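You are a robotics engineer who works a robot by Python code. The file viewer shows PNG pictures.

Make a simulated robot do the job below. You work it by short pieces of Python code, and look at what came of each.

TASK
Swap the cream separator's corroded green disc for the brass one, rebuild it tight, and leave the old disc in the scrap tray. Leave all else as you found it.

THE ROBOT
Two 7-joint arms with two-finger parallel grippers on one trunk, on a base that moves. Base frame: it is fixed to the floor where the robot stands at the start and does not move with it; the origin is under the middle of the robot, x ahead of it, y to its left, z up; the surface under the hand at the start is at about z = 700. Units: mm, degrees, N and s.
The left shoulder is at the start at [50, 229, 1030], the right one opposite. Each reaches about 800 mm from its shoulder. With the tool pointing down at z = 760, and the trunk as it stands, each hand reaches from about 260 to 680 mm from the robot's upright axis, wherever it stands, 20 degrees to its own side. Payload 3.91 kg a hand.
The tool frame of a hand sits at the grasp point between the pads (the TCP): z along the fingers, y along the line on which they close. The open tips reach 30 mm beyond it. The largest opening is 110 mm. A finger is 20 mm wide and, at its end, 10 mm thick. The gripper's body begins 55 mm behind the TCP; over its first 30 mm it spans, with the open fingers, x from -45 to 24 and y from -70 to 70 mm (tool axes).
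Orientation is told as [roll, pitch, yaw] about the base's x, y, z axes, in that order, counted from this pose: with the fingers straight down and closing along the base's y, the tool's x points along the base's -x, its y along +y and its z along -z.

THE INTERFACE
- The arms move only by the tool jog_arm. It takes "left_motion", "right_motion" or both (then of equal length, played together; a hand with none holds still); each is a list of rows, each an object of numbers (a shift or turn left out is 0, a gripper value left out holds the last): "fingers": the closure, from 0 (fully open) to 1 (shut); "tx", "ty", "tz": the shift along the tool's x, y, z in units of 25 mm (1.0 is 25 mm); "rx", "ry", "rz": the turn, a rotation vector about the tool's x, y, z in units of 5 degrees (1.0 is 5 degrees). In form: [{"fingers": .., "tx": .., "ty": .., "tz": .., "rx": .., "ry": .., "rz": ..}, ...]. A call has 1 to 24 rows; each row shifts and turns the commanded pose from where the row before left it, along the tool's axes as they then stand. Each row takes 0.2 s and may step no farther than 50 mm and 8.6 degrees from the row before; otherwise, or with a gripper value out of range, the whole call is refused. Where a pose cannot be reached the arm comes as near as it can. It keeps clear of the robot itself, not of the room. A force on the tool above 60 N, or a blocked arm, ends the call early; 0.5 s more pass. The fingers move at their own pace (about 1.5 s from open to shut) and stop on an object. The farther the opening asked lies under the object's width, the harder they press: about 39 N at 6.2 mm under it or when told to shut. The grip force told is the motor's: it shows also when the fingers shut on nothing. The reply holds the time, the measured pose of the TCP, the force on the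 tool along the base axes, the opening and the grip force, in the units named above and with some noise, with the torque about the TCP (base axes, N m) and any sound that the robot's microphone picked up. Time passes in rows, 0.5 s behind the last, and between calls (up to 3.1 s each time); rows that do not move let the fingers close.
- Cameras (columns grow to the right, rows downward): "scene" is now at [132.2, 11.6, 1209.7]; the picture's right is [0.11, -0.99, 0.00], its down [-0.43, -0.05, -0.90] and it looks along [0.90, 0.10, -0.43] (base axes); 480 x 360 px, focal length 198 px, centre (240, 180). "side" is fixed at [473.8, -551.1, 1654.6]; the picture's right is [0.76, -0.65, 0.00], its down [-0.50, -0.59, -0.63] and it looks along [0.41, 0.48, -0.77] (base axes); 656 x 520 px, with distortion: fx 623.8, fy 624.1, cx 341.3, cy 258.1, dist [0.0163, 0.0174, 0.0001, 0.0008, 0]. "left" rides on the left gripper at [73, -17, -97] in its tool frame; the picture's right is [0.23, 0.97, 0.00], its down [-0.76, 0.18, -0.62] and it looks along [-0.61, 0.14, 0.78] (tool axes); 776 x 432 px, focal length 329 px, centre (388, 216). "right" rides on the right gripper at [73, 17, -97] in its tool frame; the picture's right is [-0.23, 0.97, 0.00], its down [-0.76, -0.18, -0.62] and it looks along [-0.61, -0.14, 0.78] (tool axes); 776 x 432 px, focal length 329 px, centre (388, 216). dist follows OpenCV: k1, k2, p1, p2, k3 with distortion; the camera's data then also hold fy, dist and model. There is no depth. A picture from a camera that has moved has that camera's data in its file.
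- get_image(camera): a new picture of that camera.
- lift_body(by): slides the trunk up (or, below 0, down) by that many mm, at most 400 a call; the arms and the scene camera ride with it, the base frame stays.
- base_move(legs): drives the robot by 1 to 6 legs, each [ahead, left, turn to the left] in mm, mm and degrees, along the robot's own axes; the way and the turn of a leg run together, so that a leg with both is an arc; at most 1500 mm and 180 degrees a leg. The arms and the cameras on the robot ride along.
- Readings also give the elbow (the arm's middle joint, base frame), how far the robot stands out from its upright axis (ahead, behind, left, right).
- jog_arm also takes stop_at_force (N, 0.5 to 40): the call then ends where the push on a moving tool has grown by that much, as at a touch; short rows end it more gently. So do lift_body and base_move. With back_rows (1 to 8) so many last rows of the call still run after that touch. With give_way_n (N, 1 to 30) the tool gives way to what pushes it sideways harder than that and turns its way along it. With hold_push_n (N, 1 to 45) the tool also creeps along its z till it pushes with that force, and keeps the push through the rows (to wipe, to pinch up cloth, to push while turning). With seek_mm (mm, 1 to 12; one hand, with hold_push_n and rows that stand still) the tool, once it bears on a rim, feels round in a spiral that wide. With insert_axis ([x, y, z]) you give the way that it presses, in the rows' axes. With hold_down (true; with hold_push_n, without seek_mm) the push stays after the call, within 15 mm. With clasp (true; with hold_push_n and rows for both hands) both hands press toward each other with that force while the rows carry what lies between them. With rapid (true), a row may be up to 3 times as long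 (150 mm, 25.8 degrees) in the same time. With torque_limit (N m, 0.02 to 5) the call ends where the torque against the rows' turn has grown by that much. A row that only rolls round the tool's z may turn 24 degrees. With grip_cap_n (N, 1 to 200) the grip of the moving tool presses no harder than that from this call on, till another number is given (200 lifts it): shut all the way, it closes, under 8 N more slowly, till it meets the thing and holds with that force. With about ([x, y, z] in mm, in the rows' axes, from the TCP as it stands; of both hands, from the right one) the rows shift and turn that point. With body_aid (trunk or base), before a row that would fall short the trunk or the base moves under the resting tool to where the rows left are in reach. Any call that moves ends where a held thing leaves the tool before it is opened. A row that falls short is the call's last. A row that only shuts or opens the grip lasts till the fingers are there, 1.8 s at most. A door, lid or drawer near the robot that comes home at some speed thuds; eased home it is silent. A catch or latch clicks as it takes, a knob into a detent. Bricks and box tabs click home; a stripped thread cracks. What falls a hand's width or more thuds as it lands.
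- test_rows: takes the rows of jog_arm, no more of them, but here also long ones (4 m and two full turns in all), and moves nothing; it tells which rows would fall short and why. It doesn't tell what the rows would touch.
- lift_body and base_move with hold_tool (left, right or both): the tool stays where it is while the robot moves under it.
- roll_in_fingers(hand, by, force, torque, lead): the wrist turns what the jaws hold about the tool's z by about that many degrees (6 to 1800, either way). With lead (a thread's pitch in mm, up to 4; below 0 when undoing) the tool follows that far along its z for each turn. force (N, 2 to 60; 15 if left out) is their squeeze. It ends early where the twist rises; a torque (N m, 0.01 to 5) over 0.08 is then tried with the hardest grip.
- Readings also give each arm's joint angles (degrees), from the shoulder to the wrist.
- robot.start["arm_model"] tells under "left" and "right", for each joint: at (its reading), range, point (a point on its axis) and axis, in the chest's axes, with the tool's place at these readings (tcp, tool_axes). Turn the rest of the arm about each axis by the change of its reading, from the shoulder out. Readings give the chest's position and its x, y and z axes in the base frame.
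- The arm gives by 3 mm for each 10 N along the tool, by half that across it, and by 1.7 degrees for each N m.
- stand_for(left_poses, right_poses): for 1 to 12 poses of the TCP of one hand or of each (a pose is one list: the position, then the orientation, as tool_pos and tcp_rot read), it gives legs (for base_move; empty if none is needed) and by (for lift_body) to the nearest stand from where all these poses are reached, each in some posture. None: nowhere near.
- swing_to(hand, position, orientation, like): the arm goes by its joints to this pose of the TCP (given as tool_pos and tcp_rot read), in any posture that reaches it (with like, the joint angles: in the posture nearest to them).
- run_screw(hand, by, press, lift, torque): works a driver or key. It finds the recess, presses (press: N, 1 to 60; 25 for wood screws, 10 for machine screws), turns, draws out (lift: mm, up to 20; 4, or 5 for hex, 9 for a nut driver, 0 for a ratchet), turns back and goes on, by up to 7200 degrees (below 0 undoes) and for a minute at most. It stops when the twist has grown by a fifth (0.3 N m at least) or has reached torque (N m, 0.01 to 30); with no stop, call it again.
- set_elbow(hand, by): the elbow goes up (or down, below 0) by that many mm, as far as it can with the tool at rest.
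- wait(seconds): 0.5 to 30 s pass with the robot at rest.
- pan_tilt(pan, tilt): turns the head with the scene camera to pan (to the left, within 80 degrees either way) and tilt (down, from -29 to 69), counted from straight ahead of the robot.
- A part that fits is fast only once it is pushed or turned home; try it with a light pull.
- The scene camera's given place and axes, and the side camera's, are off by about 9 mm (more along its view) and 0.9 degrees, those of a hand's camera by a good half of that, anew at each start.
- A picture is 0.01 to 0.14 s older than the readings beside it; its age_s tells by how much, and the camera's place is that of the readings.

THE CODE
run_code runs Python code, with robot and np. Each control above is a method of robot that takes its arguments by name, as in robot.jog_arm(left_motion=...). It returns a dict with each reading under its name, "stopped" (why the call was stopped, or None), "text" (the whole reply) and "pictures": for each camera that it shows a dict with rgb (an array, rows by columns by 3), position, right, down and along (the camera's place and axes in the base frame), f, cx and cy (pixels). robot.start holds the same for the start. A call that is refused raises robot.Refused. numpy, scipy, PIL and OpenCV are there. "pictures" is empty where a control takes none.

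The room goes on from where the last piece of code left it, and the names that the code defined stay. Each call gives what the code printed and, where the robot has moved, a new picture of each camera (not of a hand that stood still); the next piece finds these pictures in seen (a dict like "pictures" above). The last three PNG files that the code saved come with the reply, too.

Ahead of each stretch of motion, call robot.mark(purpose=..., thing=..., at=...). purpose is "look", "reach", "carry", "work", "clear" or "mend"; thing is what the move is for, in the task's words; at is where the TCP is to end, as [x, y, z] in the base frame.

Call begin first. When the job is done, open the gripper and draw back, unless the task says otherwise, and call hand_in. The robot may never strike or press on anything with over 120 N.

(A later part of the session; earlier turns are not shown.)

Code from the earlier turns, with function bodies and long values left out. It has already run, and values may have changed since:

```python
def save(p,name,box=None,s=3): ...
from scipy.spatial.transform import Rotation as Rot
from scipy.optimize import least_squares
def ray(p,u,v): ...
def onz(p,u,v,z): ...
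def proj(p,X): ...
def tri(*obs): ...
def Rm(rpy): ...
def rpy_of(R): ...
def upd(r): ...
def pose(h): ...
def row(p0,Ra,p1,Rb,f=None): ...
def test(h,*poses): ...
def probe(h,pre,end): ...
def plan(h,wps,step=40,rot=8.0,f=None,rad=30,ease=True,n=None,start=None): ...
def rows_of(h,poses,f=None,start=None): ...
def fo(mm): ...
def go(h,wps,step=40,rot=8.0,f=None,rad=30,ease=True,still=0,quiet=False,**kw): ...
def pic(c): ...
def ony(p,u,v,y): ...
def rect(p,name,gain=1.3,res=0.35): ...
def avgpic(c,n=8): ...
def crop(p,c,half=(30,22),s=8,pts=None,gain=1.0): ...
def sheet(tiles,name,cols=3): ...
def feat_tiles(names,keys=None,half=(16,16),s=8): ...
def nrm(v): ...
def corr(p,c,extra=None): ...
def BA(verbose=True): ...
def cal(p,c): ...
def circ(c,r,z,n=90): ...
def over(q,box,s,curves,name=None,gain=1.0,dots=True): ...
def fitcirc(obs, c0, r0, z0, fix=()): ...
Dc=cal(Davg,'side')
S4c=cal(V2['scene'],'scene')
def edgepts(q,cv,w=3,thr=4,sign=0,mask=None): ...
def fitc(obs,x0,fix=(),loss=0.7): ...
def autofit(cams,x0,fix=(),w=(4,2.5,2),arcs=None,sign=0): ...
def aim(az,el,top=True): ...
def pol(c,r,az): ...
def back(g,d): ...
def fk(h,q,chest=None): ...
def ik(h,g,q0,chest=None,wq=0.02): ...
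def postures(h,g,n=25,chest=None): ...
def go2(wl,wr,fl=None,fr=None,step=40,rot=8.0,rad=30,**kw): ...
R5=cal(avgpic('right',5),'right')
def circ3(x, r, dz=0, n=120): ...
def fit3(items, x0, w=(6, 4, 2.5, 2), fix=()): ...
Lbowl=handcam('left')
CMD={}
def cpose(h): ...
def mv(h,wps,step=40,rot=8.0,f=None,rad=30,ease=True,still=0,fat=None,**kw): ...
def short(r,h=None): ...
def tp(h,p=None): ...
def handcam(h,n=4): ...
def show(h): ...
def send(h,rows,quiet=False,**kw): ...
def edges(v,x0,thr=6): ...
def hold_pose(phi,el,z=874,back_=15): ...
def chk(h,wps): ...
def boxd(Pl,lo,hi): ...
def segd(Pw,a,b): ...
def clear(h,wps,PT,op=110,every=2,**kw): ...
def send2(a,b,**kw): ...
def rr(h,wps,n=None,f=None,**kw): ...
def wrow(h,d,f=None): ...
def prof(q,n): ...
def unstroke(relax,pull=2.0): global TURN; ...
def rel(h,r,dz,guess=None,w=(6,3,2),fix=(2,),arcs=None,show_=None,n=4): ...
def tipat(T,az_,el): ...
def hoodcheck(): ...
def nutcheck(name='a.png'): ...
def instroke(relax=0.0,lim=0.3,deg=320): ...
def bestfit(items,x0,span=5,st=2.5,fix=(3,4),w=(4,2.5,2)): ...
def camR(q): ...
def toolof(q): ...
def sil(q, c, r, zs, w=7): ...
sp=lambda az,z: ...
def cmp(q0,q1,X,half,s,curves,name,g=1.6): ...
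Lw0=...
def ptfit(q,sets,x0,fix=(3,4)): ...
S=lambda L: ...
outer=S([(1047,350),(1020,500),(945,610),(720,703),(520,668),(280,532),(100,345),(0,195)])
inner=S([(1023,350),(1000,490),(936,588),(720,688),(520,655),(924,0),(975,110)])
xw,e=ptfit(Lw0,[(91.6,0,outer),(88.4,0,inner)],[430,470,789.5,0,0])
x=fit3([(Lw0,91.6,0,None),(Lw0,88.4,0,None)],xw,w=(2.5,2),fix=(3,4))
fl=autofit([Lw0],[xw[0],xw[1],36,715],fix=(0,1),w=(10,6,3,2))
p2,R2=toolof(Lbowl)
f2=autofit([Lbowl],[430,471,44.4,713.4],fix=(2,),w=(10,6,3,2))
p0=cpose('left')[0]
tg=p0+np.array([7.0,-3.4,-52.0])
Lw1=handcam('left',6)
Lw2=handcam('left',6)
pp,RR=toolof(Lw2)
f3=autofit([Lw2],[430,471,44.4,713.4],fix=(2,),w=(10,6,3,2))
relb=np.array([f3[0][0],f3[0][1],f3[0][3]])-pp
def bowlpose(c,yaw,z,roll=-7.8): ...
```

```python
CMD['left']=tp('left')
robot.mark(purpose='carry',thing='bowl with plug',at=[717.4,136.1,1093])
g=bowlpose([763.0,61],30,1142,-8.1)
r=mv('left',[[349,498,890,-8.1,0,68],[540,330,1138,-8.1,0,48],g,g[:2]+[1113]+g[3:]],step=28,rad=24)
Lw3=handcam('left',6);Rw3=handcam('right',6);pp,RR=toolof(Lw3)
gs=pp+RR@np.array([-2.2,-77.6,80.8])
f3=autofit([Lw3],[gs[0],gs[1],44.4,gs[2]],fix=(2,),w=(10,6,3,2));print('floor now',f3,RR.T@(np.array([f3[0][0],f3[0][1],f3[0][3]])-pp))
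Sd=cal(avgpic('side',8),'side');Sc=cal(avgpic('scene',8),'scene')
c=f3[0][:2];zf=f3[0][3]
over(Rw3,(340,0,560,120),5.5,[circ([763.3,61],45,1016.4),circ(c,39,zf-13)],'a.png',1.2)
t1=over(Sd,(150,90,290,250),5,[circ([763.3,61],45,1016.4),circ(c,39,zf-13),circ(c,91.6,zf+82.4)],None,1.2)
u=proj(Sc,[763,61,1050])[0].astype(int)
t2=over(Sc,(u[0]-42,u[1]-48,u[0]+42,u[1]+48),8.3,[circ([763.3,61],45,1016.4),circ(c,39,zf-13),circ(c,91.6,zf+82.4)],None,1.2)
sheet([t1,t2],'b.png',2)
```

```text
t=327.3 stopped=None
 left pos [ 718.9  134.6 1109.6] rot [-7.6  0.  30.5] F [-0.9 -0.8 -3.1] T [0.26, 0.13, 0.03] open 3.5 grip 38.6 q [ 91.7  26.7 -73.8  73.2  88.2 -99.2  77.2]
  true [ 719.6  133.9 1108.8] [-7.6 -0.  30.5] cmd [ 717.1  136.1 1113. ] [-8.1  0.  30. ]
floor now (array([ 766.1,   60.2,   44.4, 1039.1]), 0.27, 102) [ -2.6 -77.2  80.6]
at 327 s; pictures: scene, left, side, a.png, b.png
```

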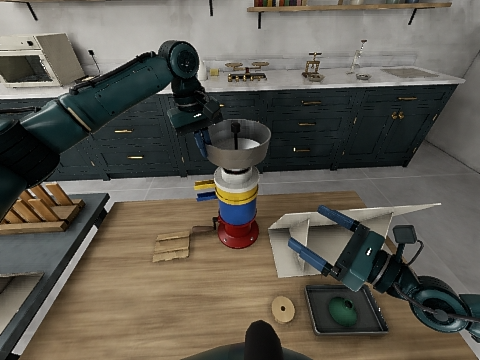

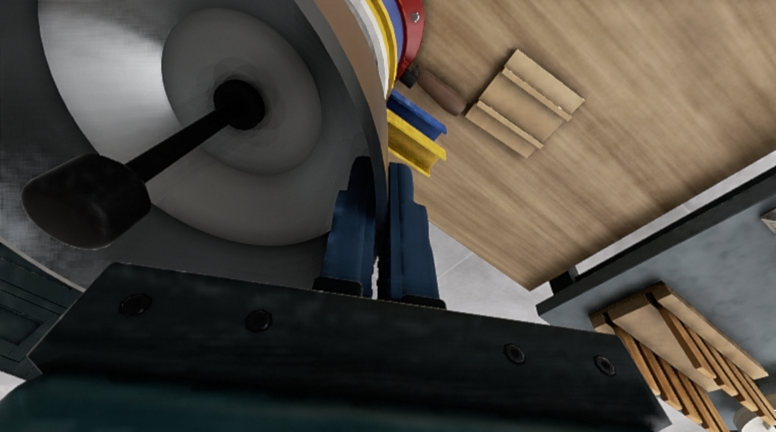

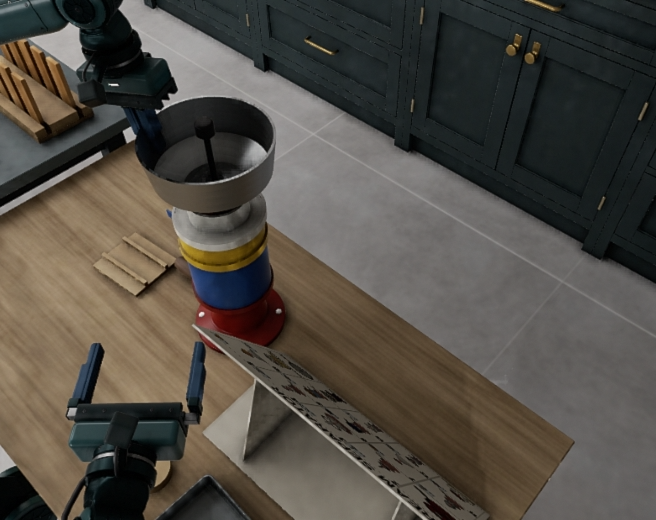

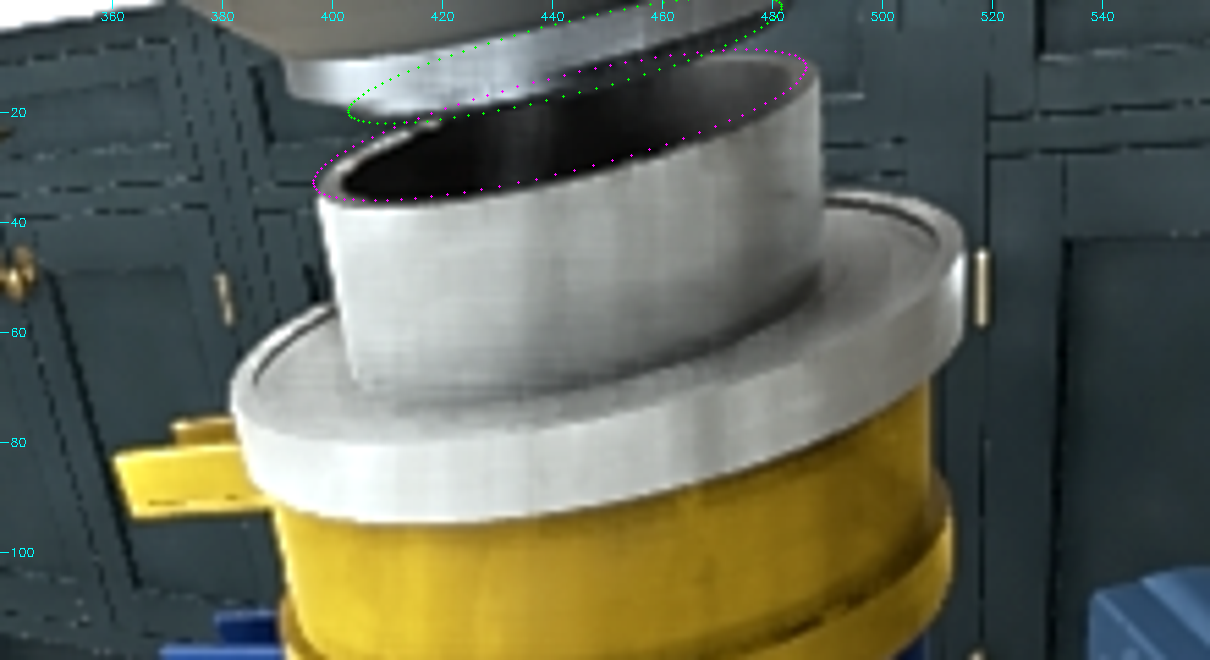

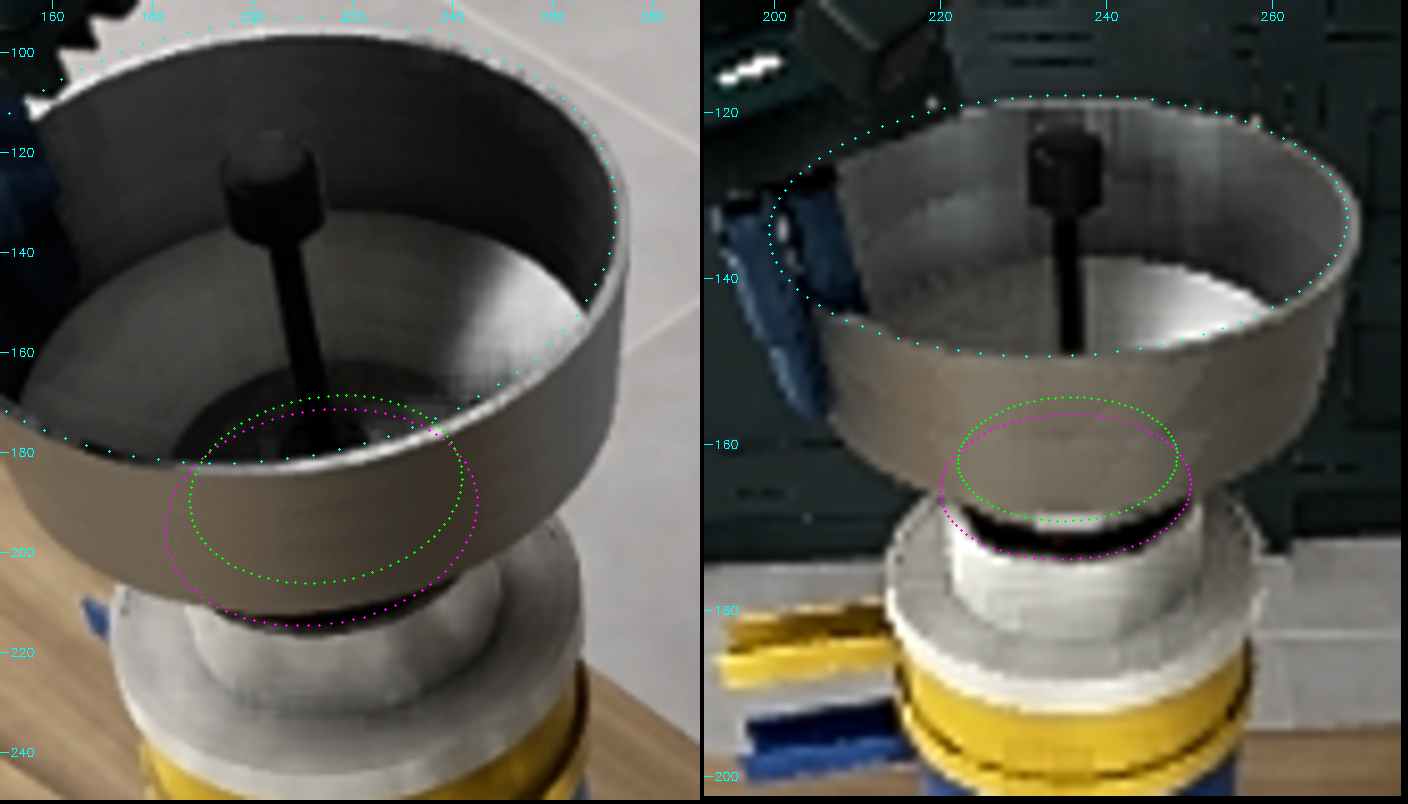

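```python
p0=cpose('left')[0]
r=mv('left',[[p0[0]-2.0,p0[1]+.5,p0[2]-5,-8.3,0,30],[p0[0]-2.0,p0[1]+.5,p0[2]-26,-8.3,0,30]],step=4,rad=2,ease=False,stop_at_force=7)
Lw4=handcam('left',6);Rw4=handcam('right',6);pp,RR=toolof(Lw4)
gs=pp+RR@np.array([-2.2,-77.6,80.8])
f3=autofit([Lw4],[gs[0],gs[1],44.4,gs[2]],fix=(2,),w=(10,6,3,2));print('floor now',f3,RR.T@(np.array([f3[0][0],f3[0][1],f3[0][3]])-pp))
cv=[circ([762.5,61.8],50,1009),circ([762.5,61.8],69.5,970)]
sheet([over(R5,(350,0,530,100),6.5,cv,None,1.1),over(Rw4,(352,0,532,100),6.5,cv,None,1.1)],'a.png',1)
```

```text
t=329.3 stopped=stopped in row 7 (left hand): the force on the tool changed by as much as was asked; the commanded pose now lies on the row's line, as far along as the tool got
 left pos [ 716.9  137.1 1091.3] rot [-8.2  0.1 30.2] F [ 0.2  0.7 -0.6] T [0.2, 0.09, 0.01] open 3.5 grip 39.0 q [ 89.4  28.2 -73.8  75.5  87.2 -97.3  77.2]
  true [ 718.2  138.2 1091.5] [-8.3 -0.  30.2] cmd [ 718.2  138.2 1091.5] [-8.3 -0.  30.2]
floor now (array([ 764.7,   63.3,   44.4, 1023. ]), 0.25, 105) [ -2.4 -77.4  80.5]
at 329 s; pictures: scene, right, left, side, a.png
```

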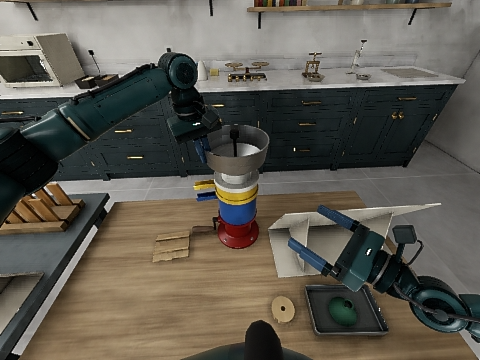

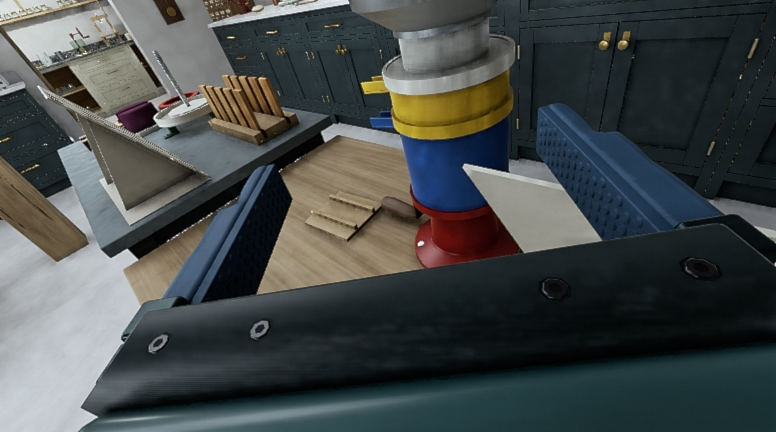

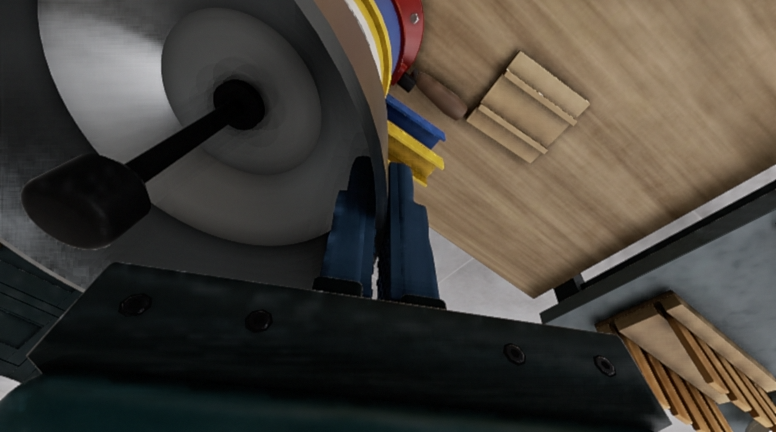

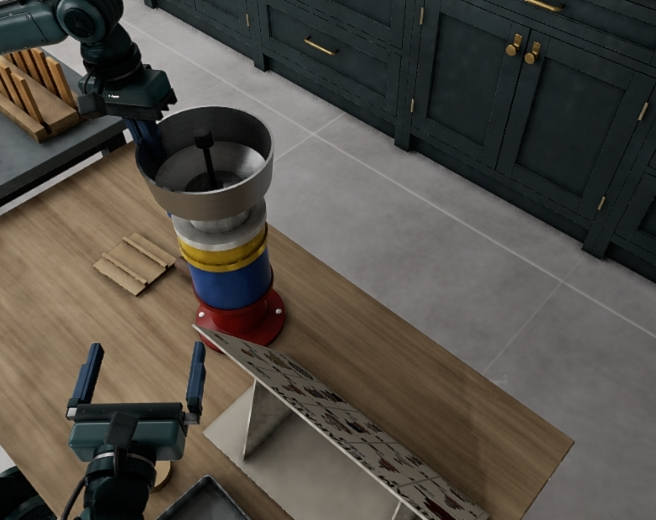

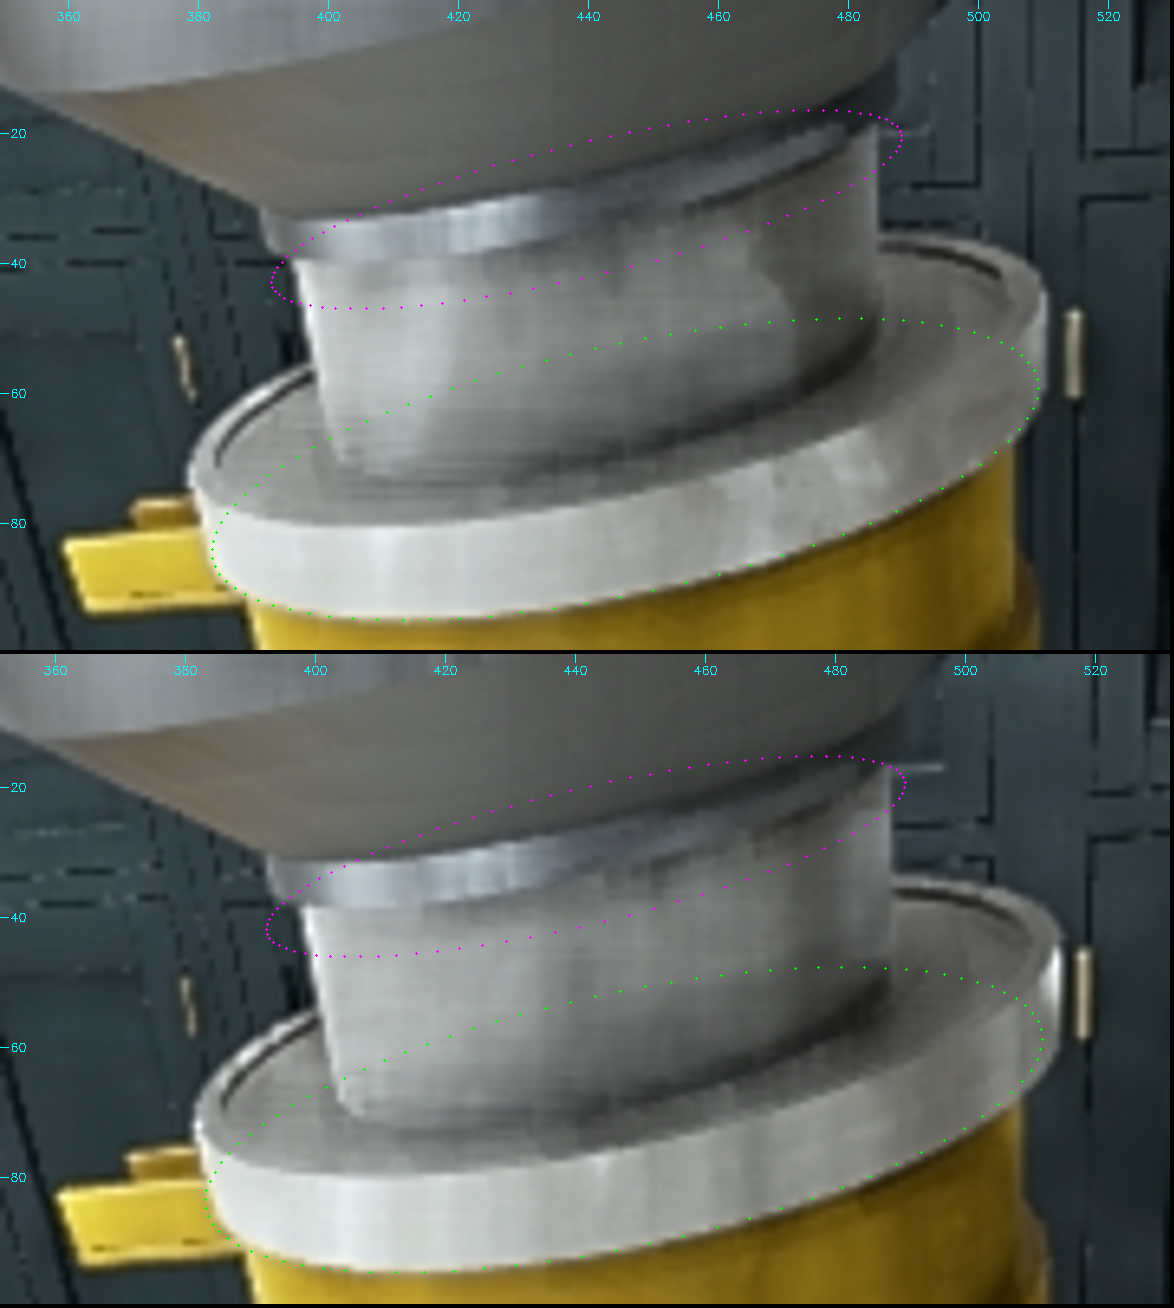

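```python
robot.mark(purpose='clear',thing='bowl',at=[580,290,1150])
r=send('left',[{'fingers':fo(24),'rx':0.0,'tz':0.4/25},{'tx':0.},{'tx':0.},{'tx':0.}],quiet=True);print(r['left_opening'],r['left_ft_force'],r['left_ft_torque'])
p0,R0_=cpose('left');cur=list(p0)+list(rpy_of(R0_))
wp=[back(cur,72),[580,290,1150,0,0,30]]
chk('left',wp)
if r['left_opening']>18:
    r=mv('left',wp,step=28,rad=15,fat={5:0.0})
Rf=handcam('right',8);Sf=cal(avgpic('side',10),'side');Cf=cal(avgpic('scene',10),'scene');Lf=handcam('left',6)
sheet([over(Dc,(140,80,320,370),3.4,[],None,1.2),over(Sf,(140,80,320,370),3.4,[],None,1.2)],'a.png',2)
cmp(S4c,Cf,[762,75,940],(48,72),6.5,[],'b.png',1.2)
cmp(R5,Rf,[762,70,880],(90,135),3.5,[],'c.png',1.2)
```

```text
23.6 [-0.3, 0.2, -0.3] [0.0, -0.04, 0.0]
every row is in reach
t=333.1 stopped=None
 left pos [ 580.4  288.3 1150.7] rot [ 0.4  0.1 30.1] F [ 0.3 -0.8  0.1] T [0.0, 0.0, 0.0] open 110.1 grip 0.1 q [ 103.7   59.4  -80.8  104.8  102.6 -108.7   78.2]
  true [ 580.3  287.7 1150.6] [ 0.3  0.  30.1] cmd [ 580.  290. 1150.] [ 0.  0. 30.]
at 333 s; pictures: scene, right, left, side, a.png, b.png, c.png
```

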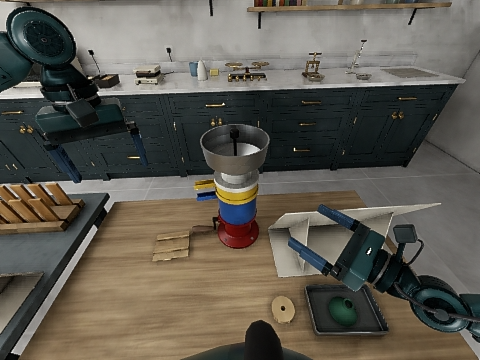

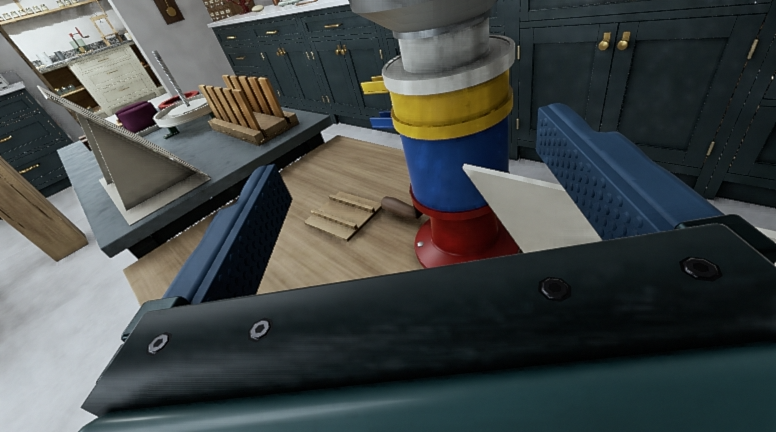

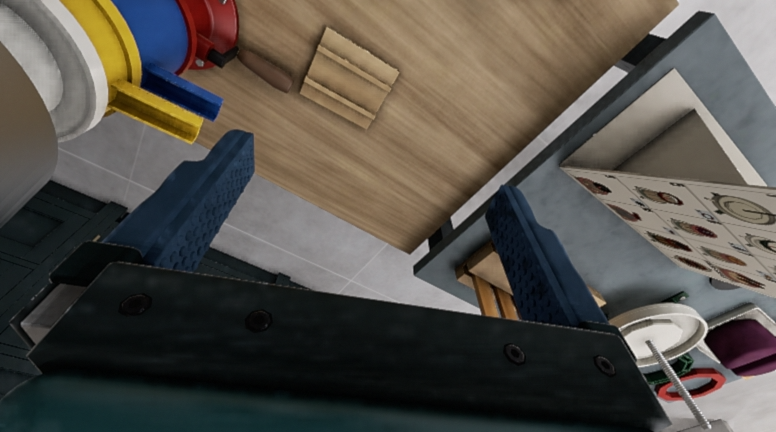

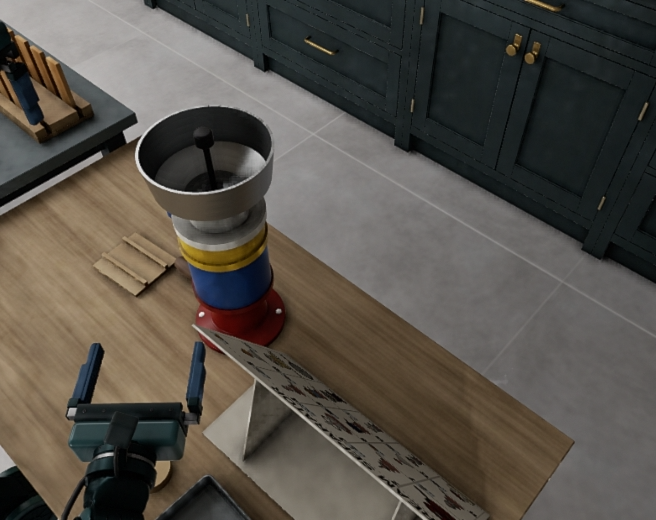

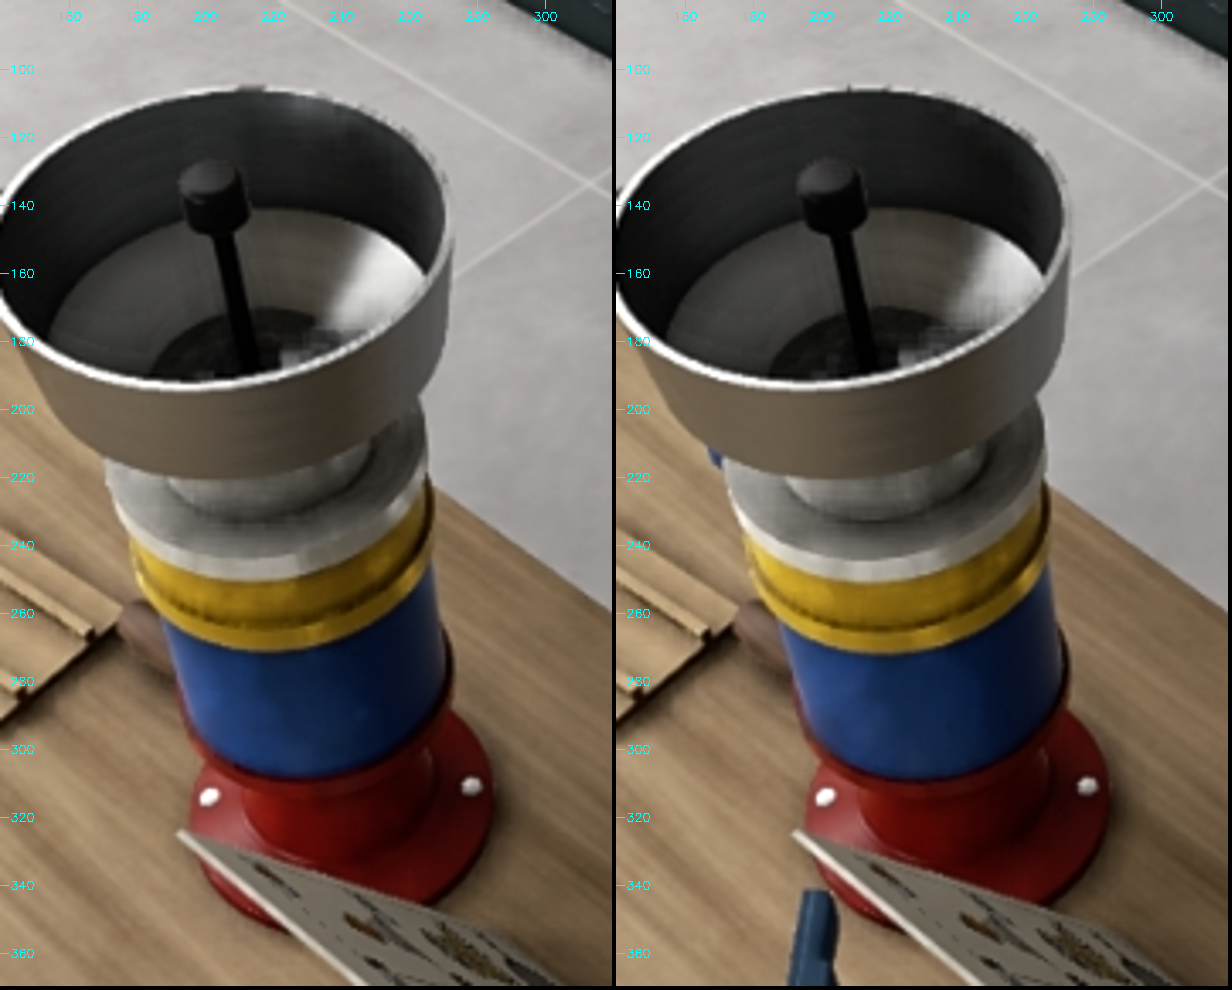

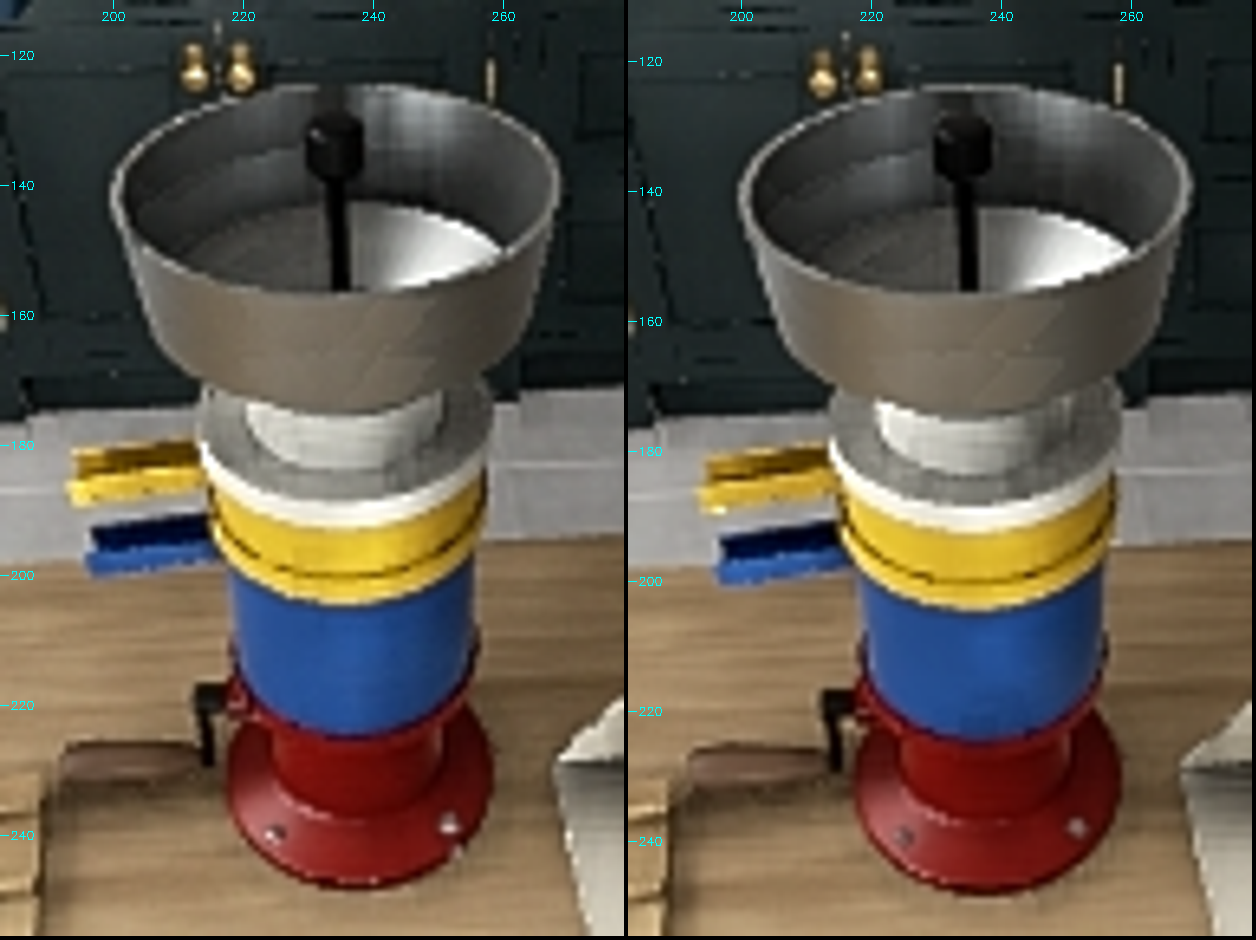

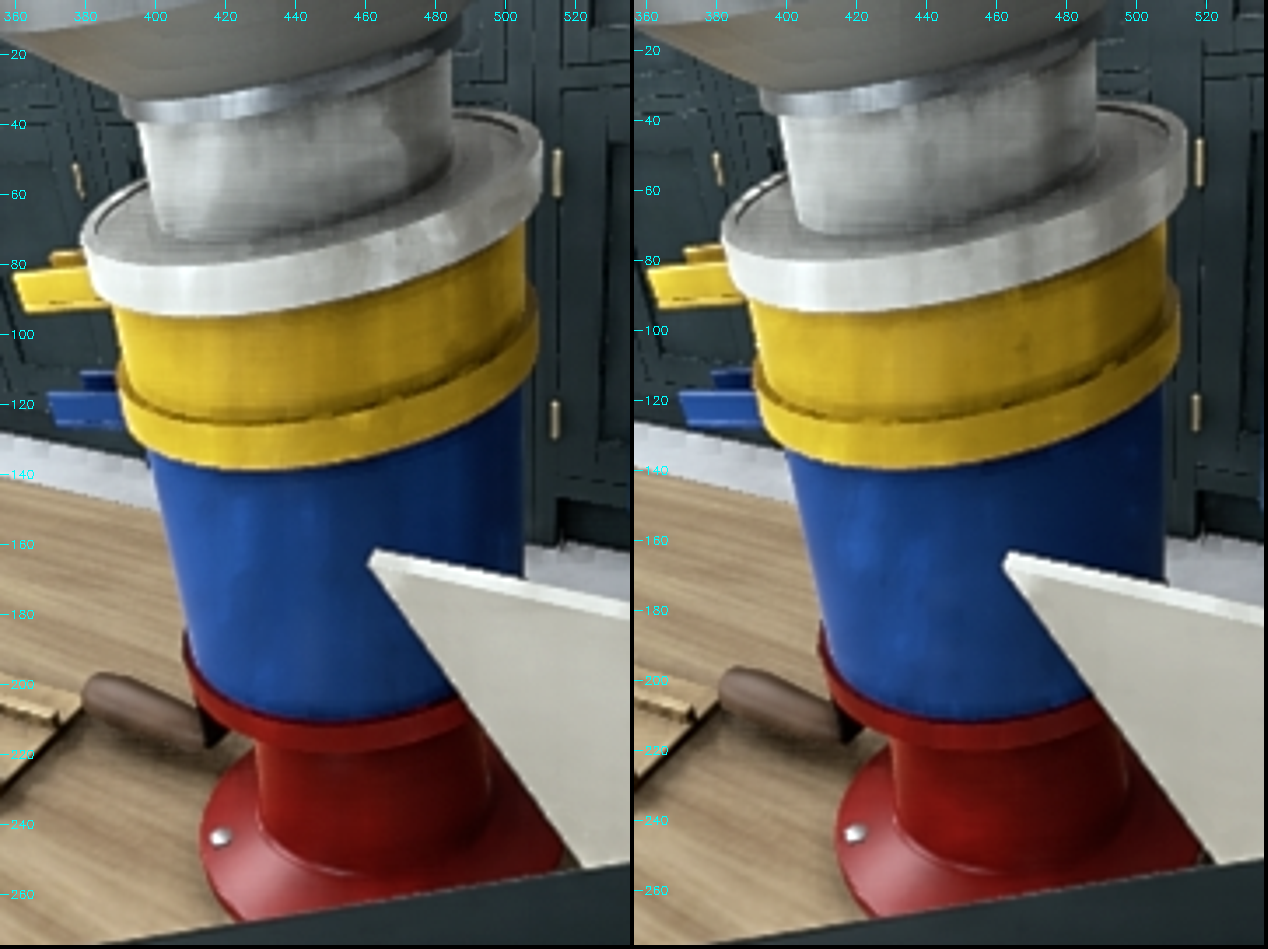

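```python
Cf=cal(avgpic('scene',10),'scene')
sheet([over(S4c,(90,170,450,360),3.3,[],None,1.3),over(Cf,(90,170,450,360),3.3,[],None,1.3)],'a.png',1)
over(Cf,(260,265,410,350),8,[],'b.png',1.6);
```

```text
at 333 s; pictures: a.png, b.png
```

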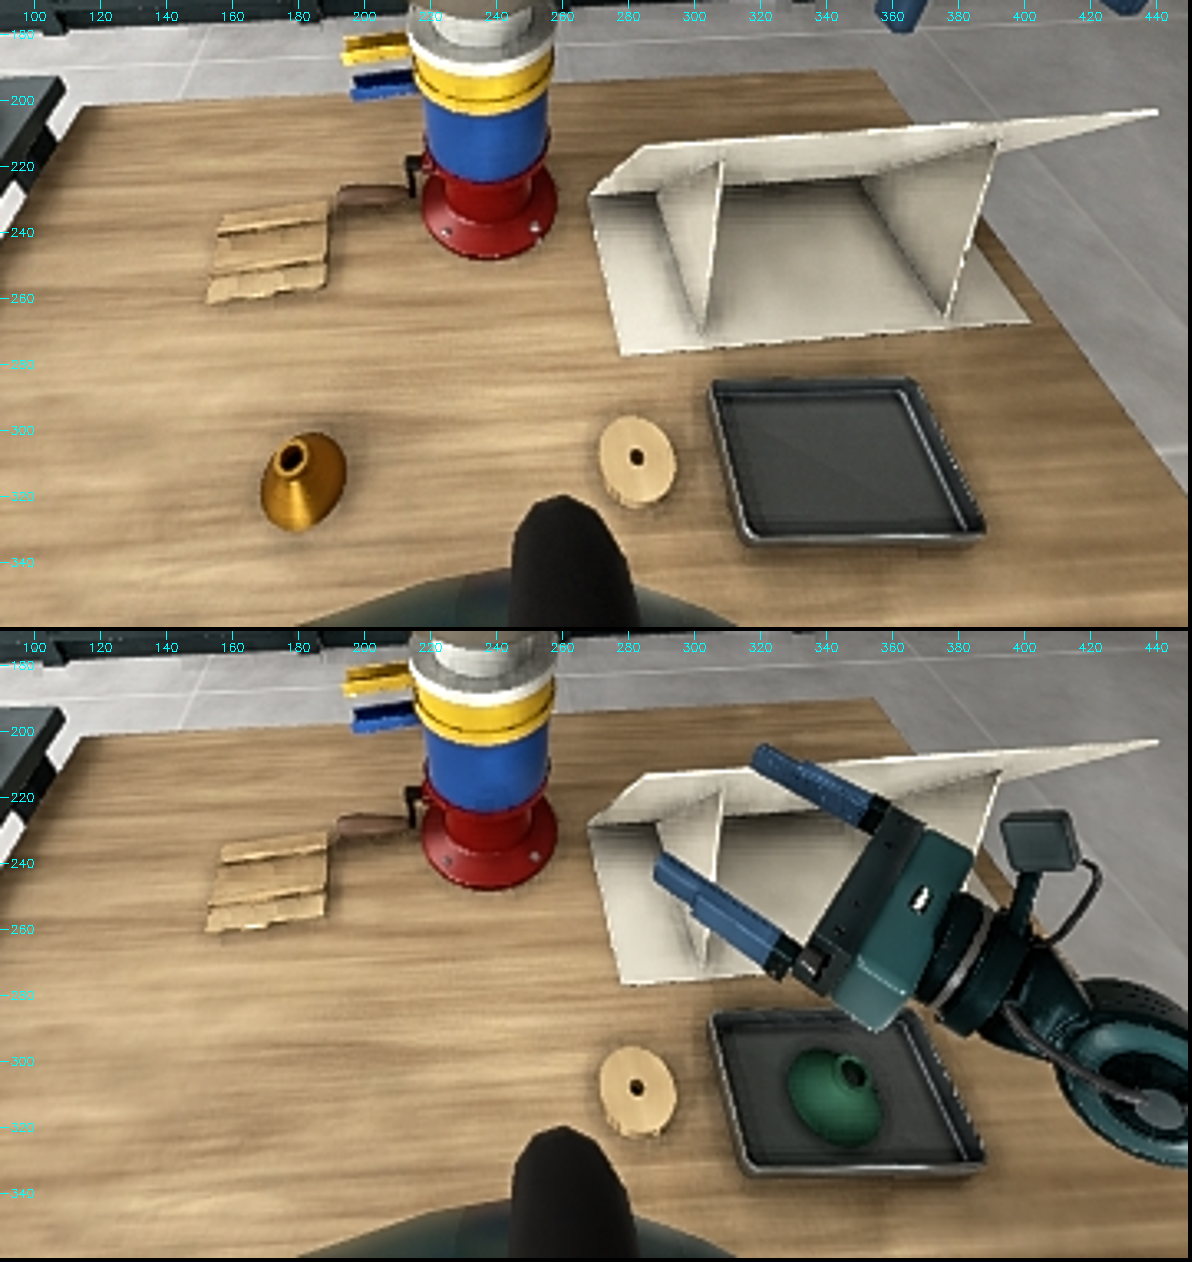

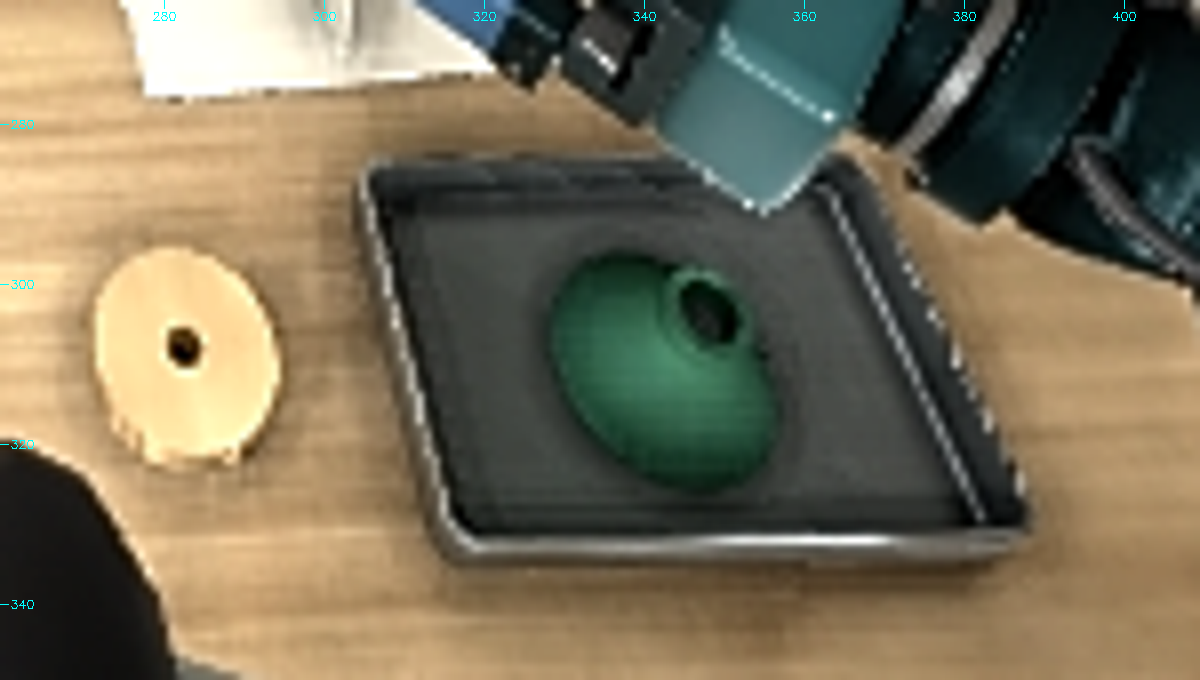

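Request:
hand_in()

```text
Handed in.
```

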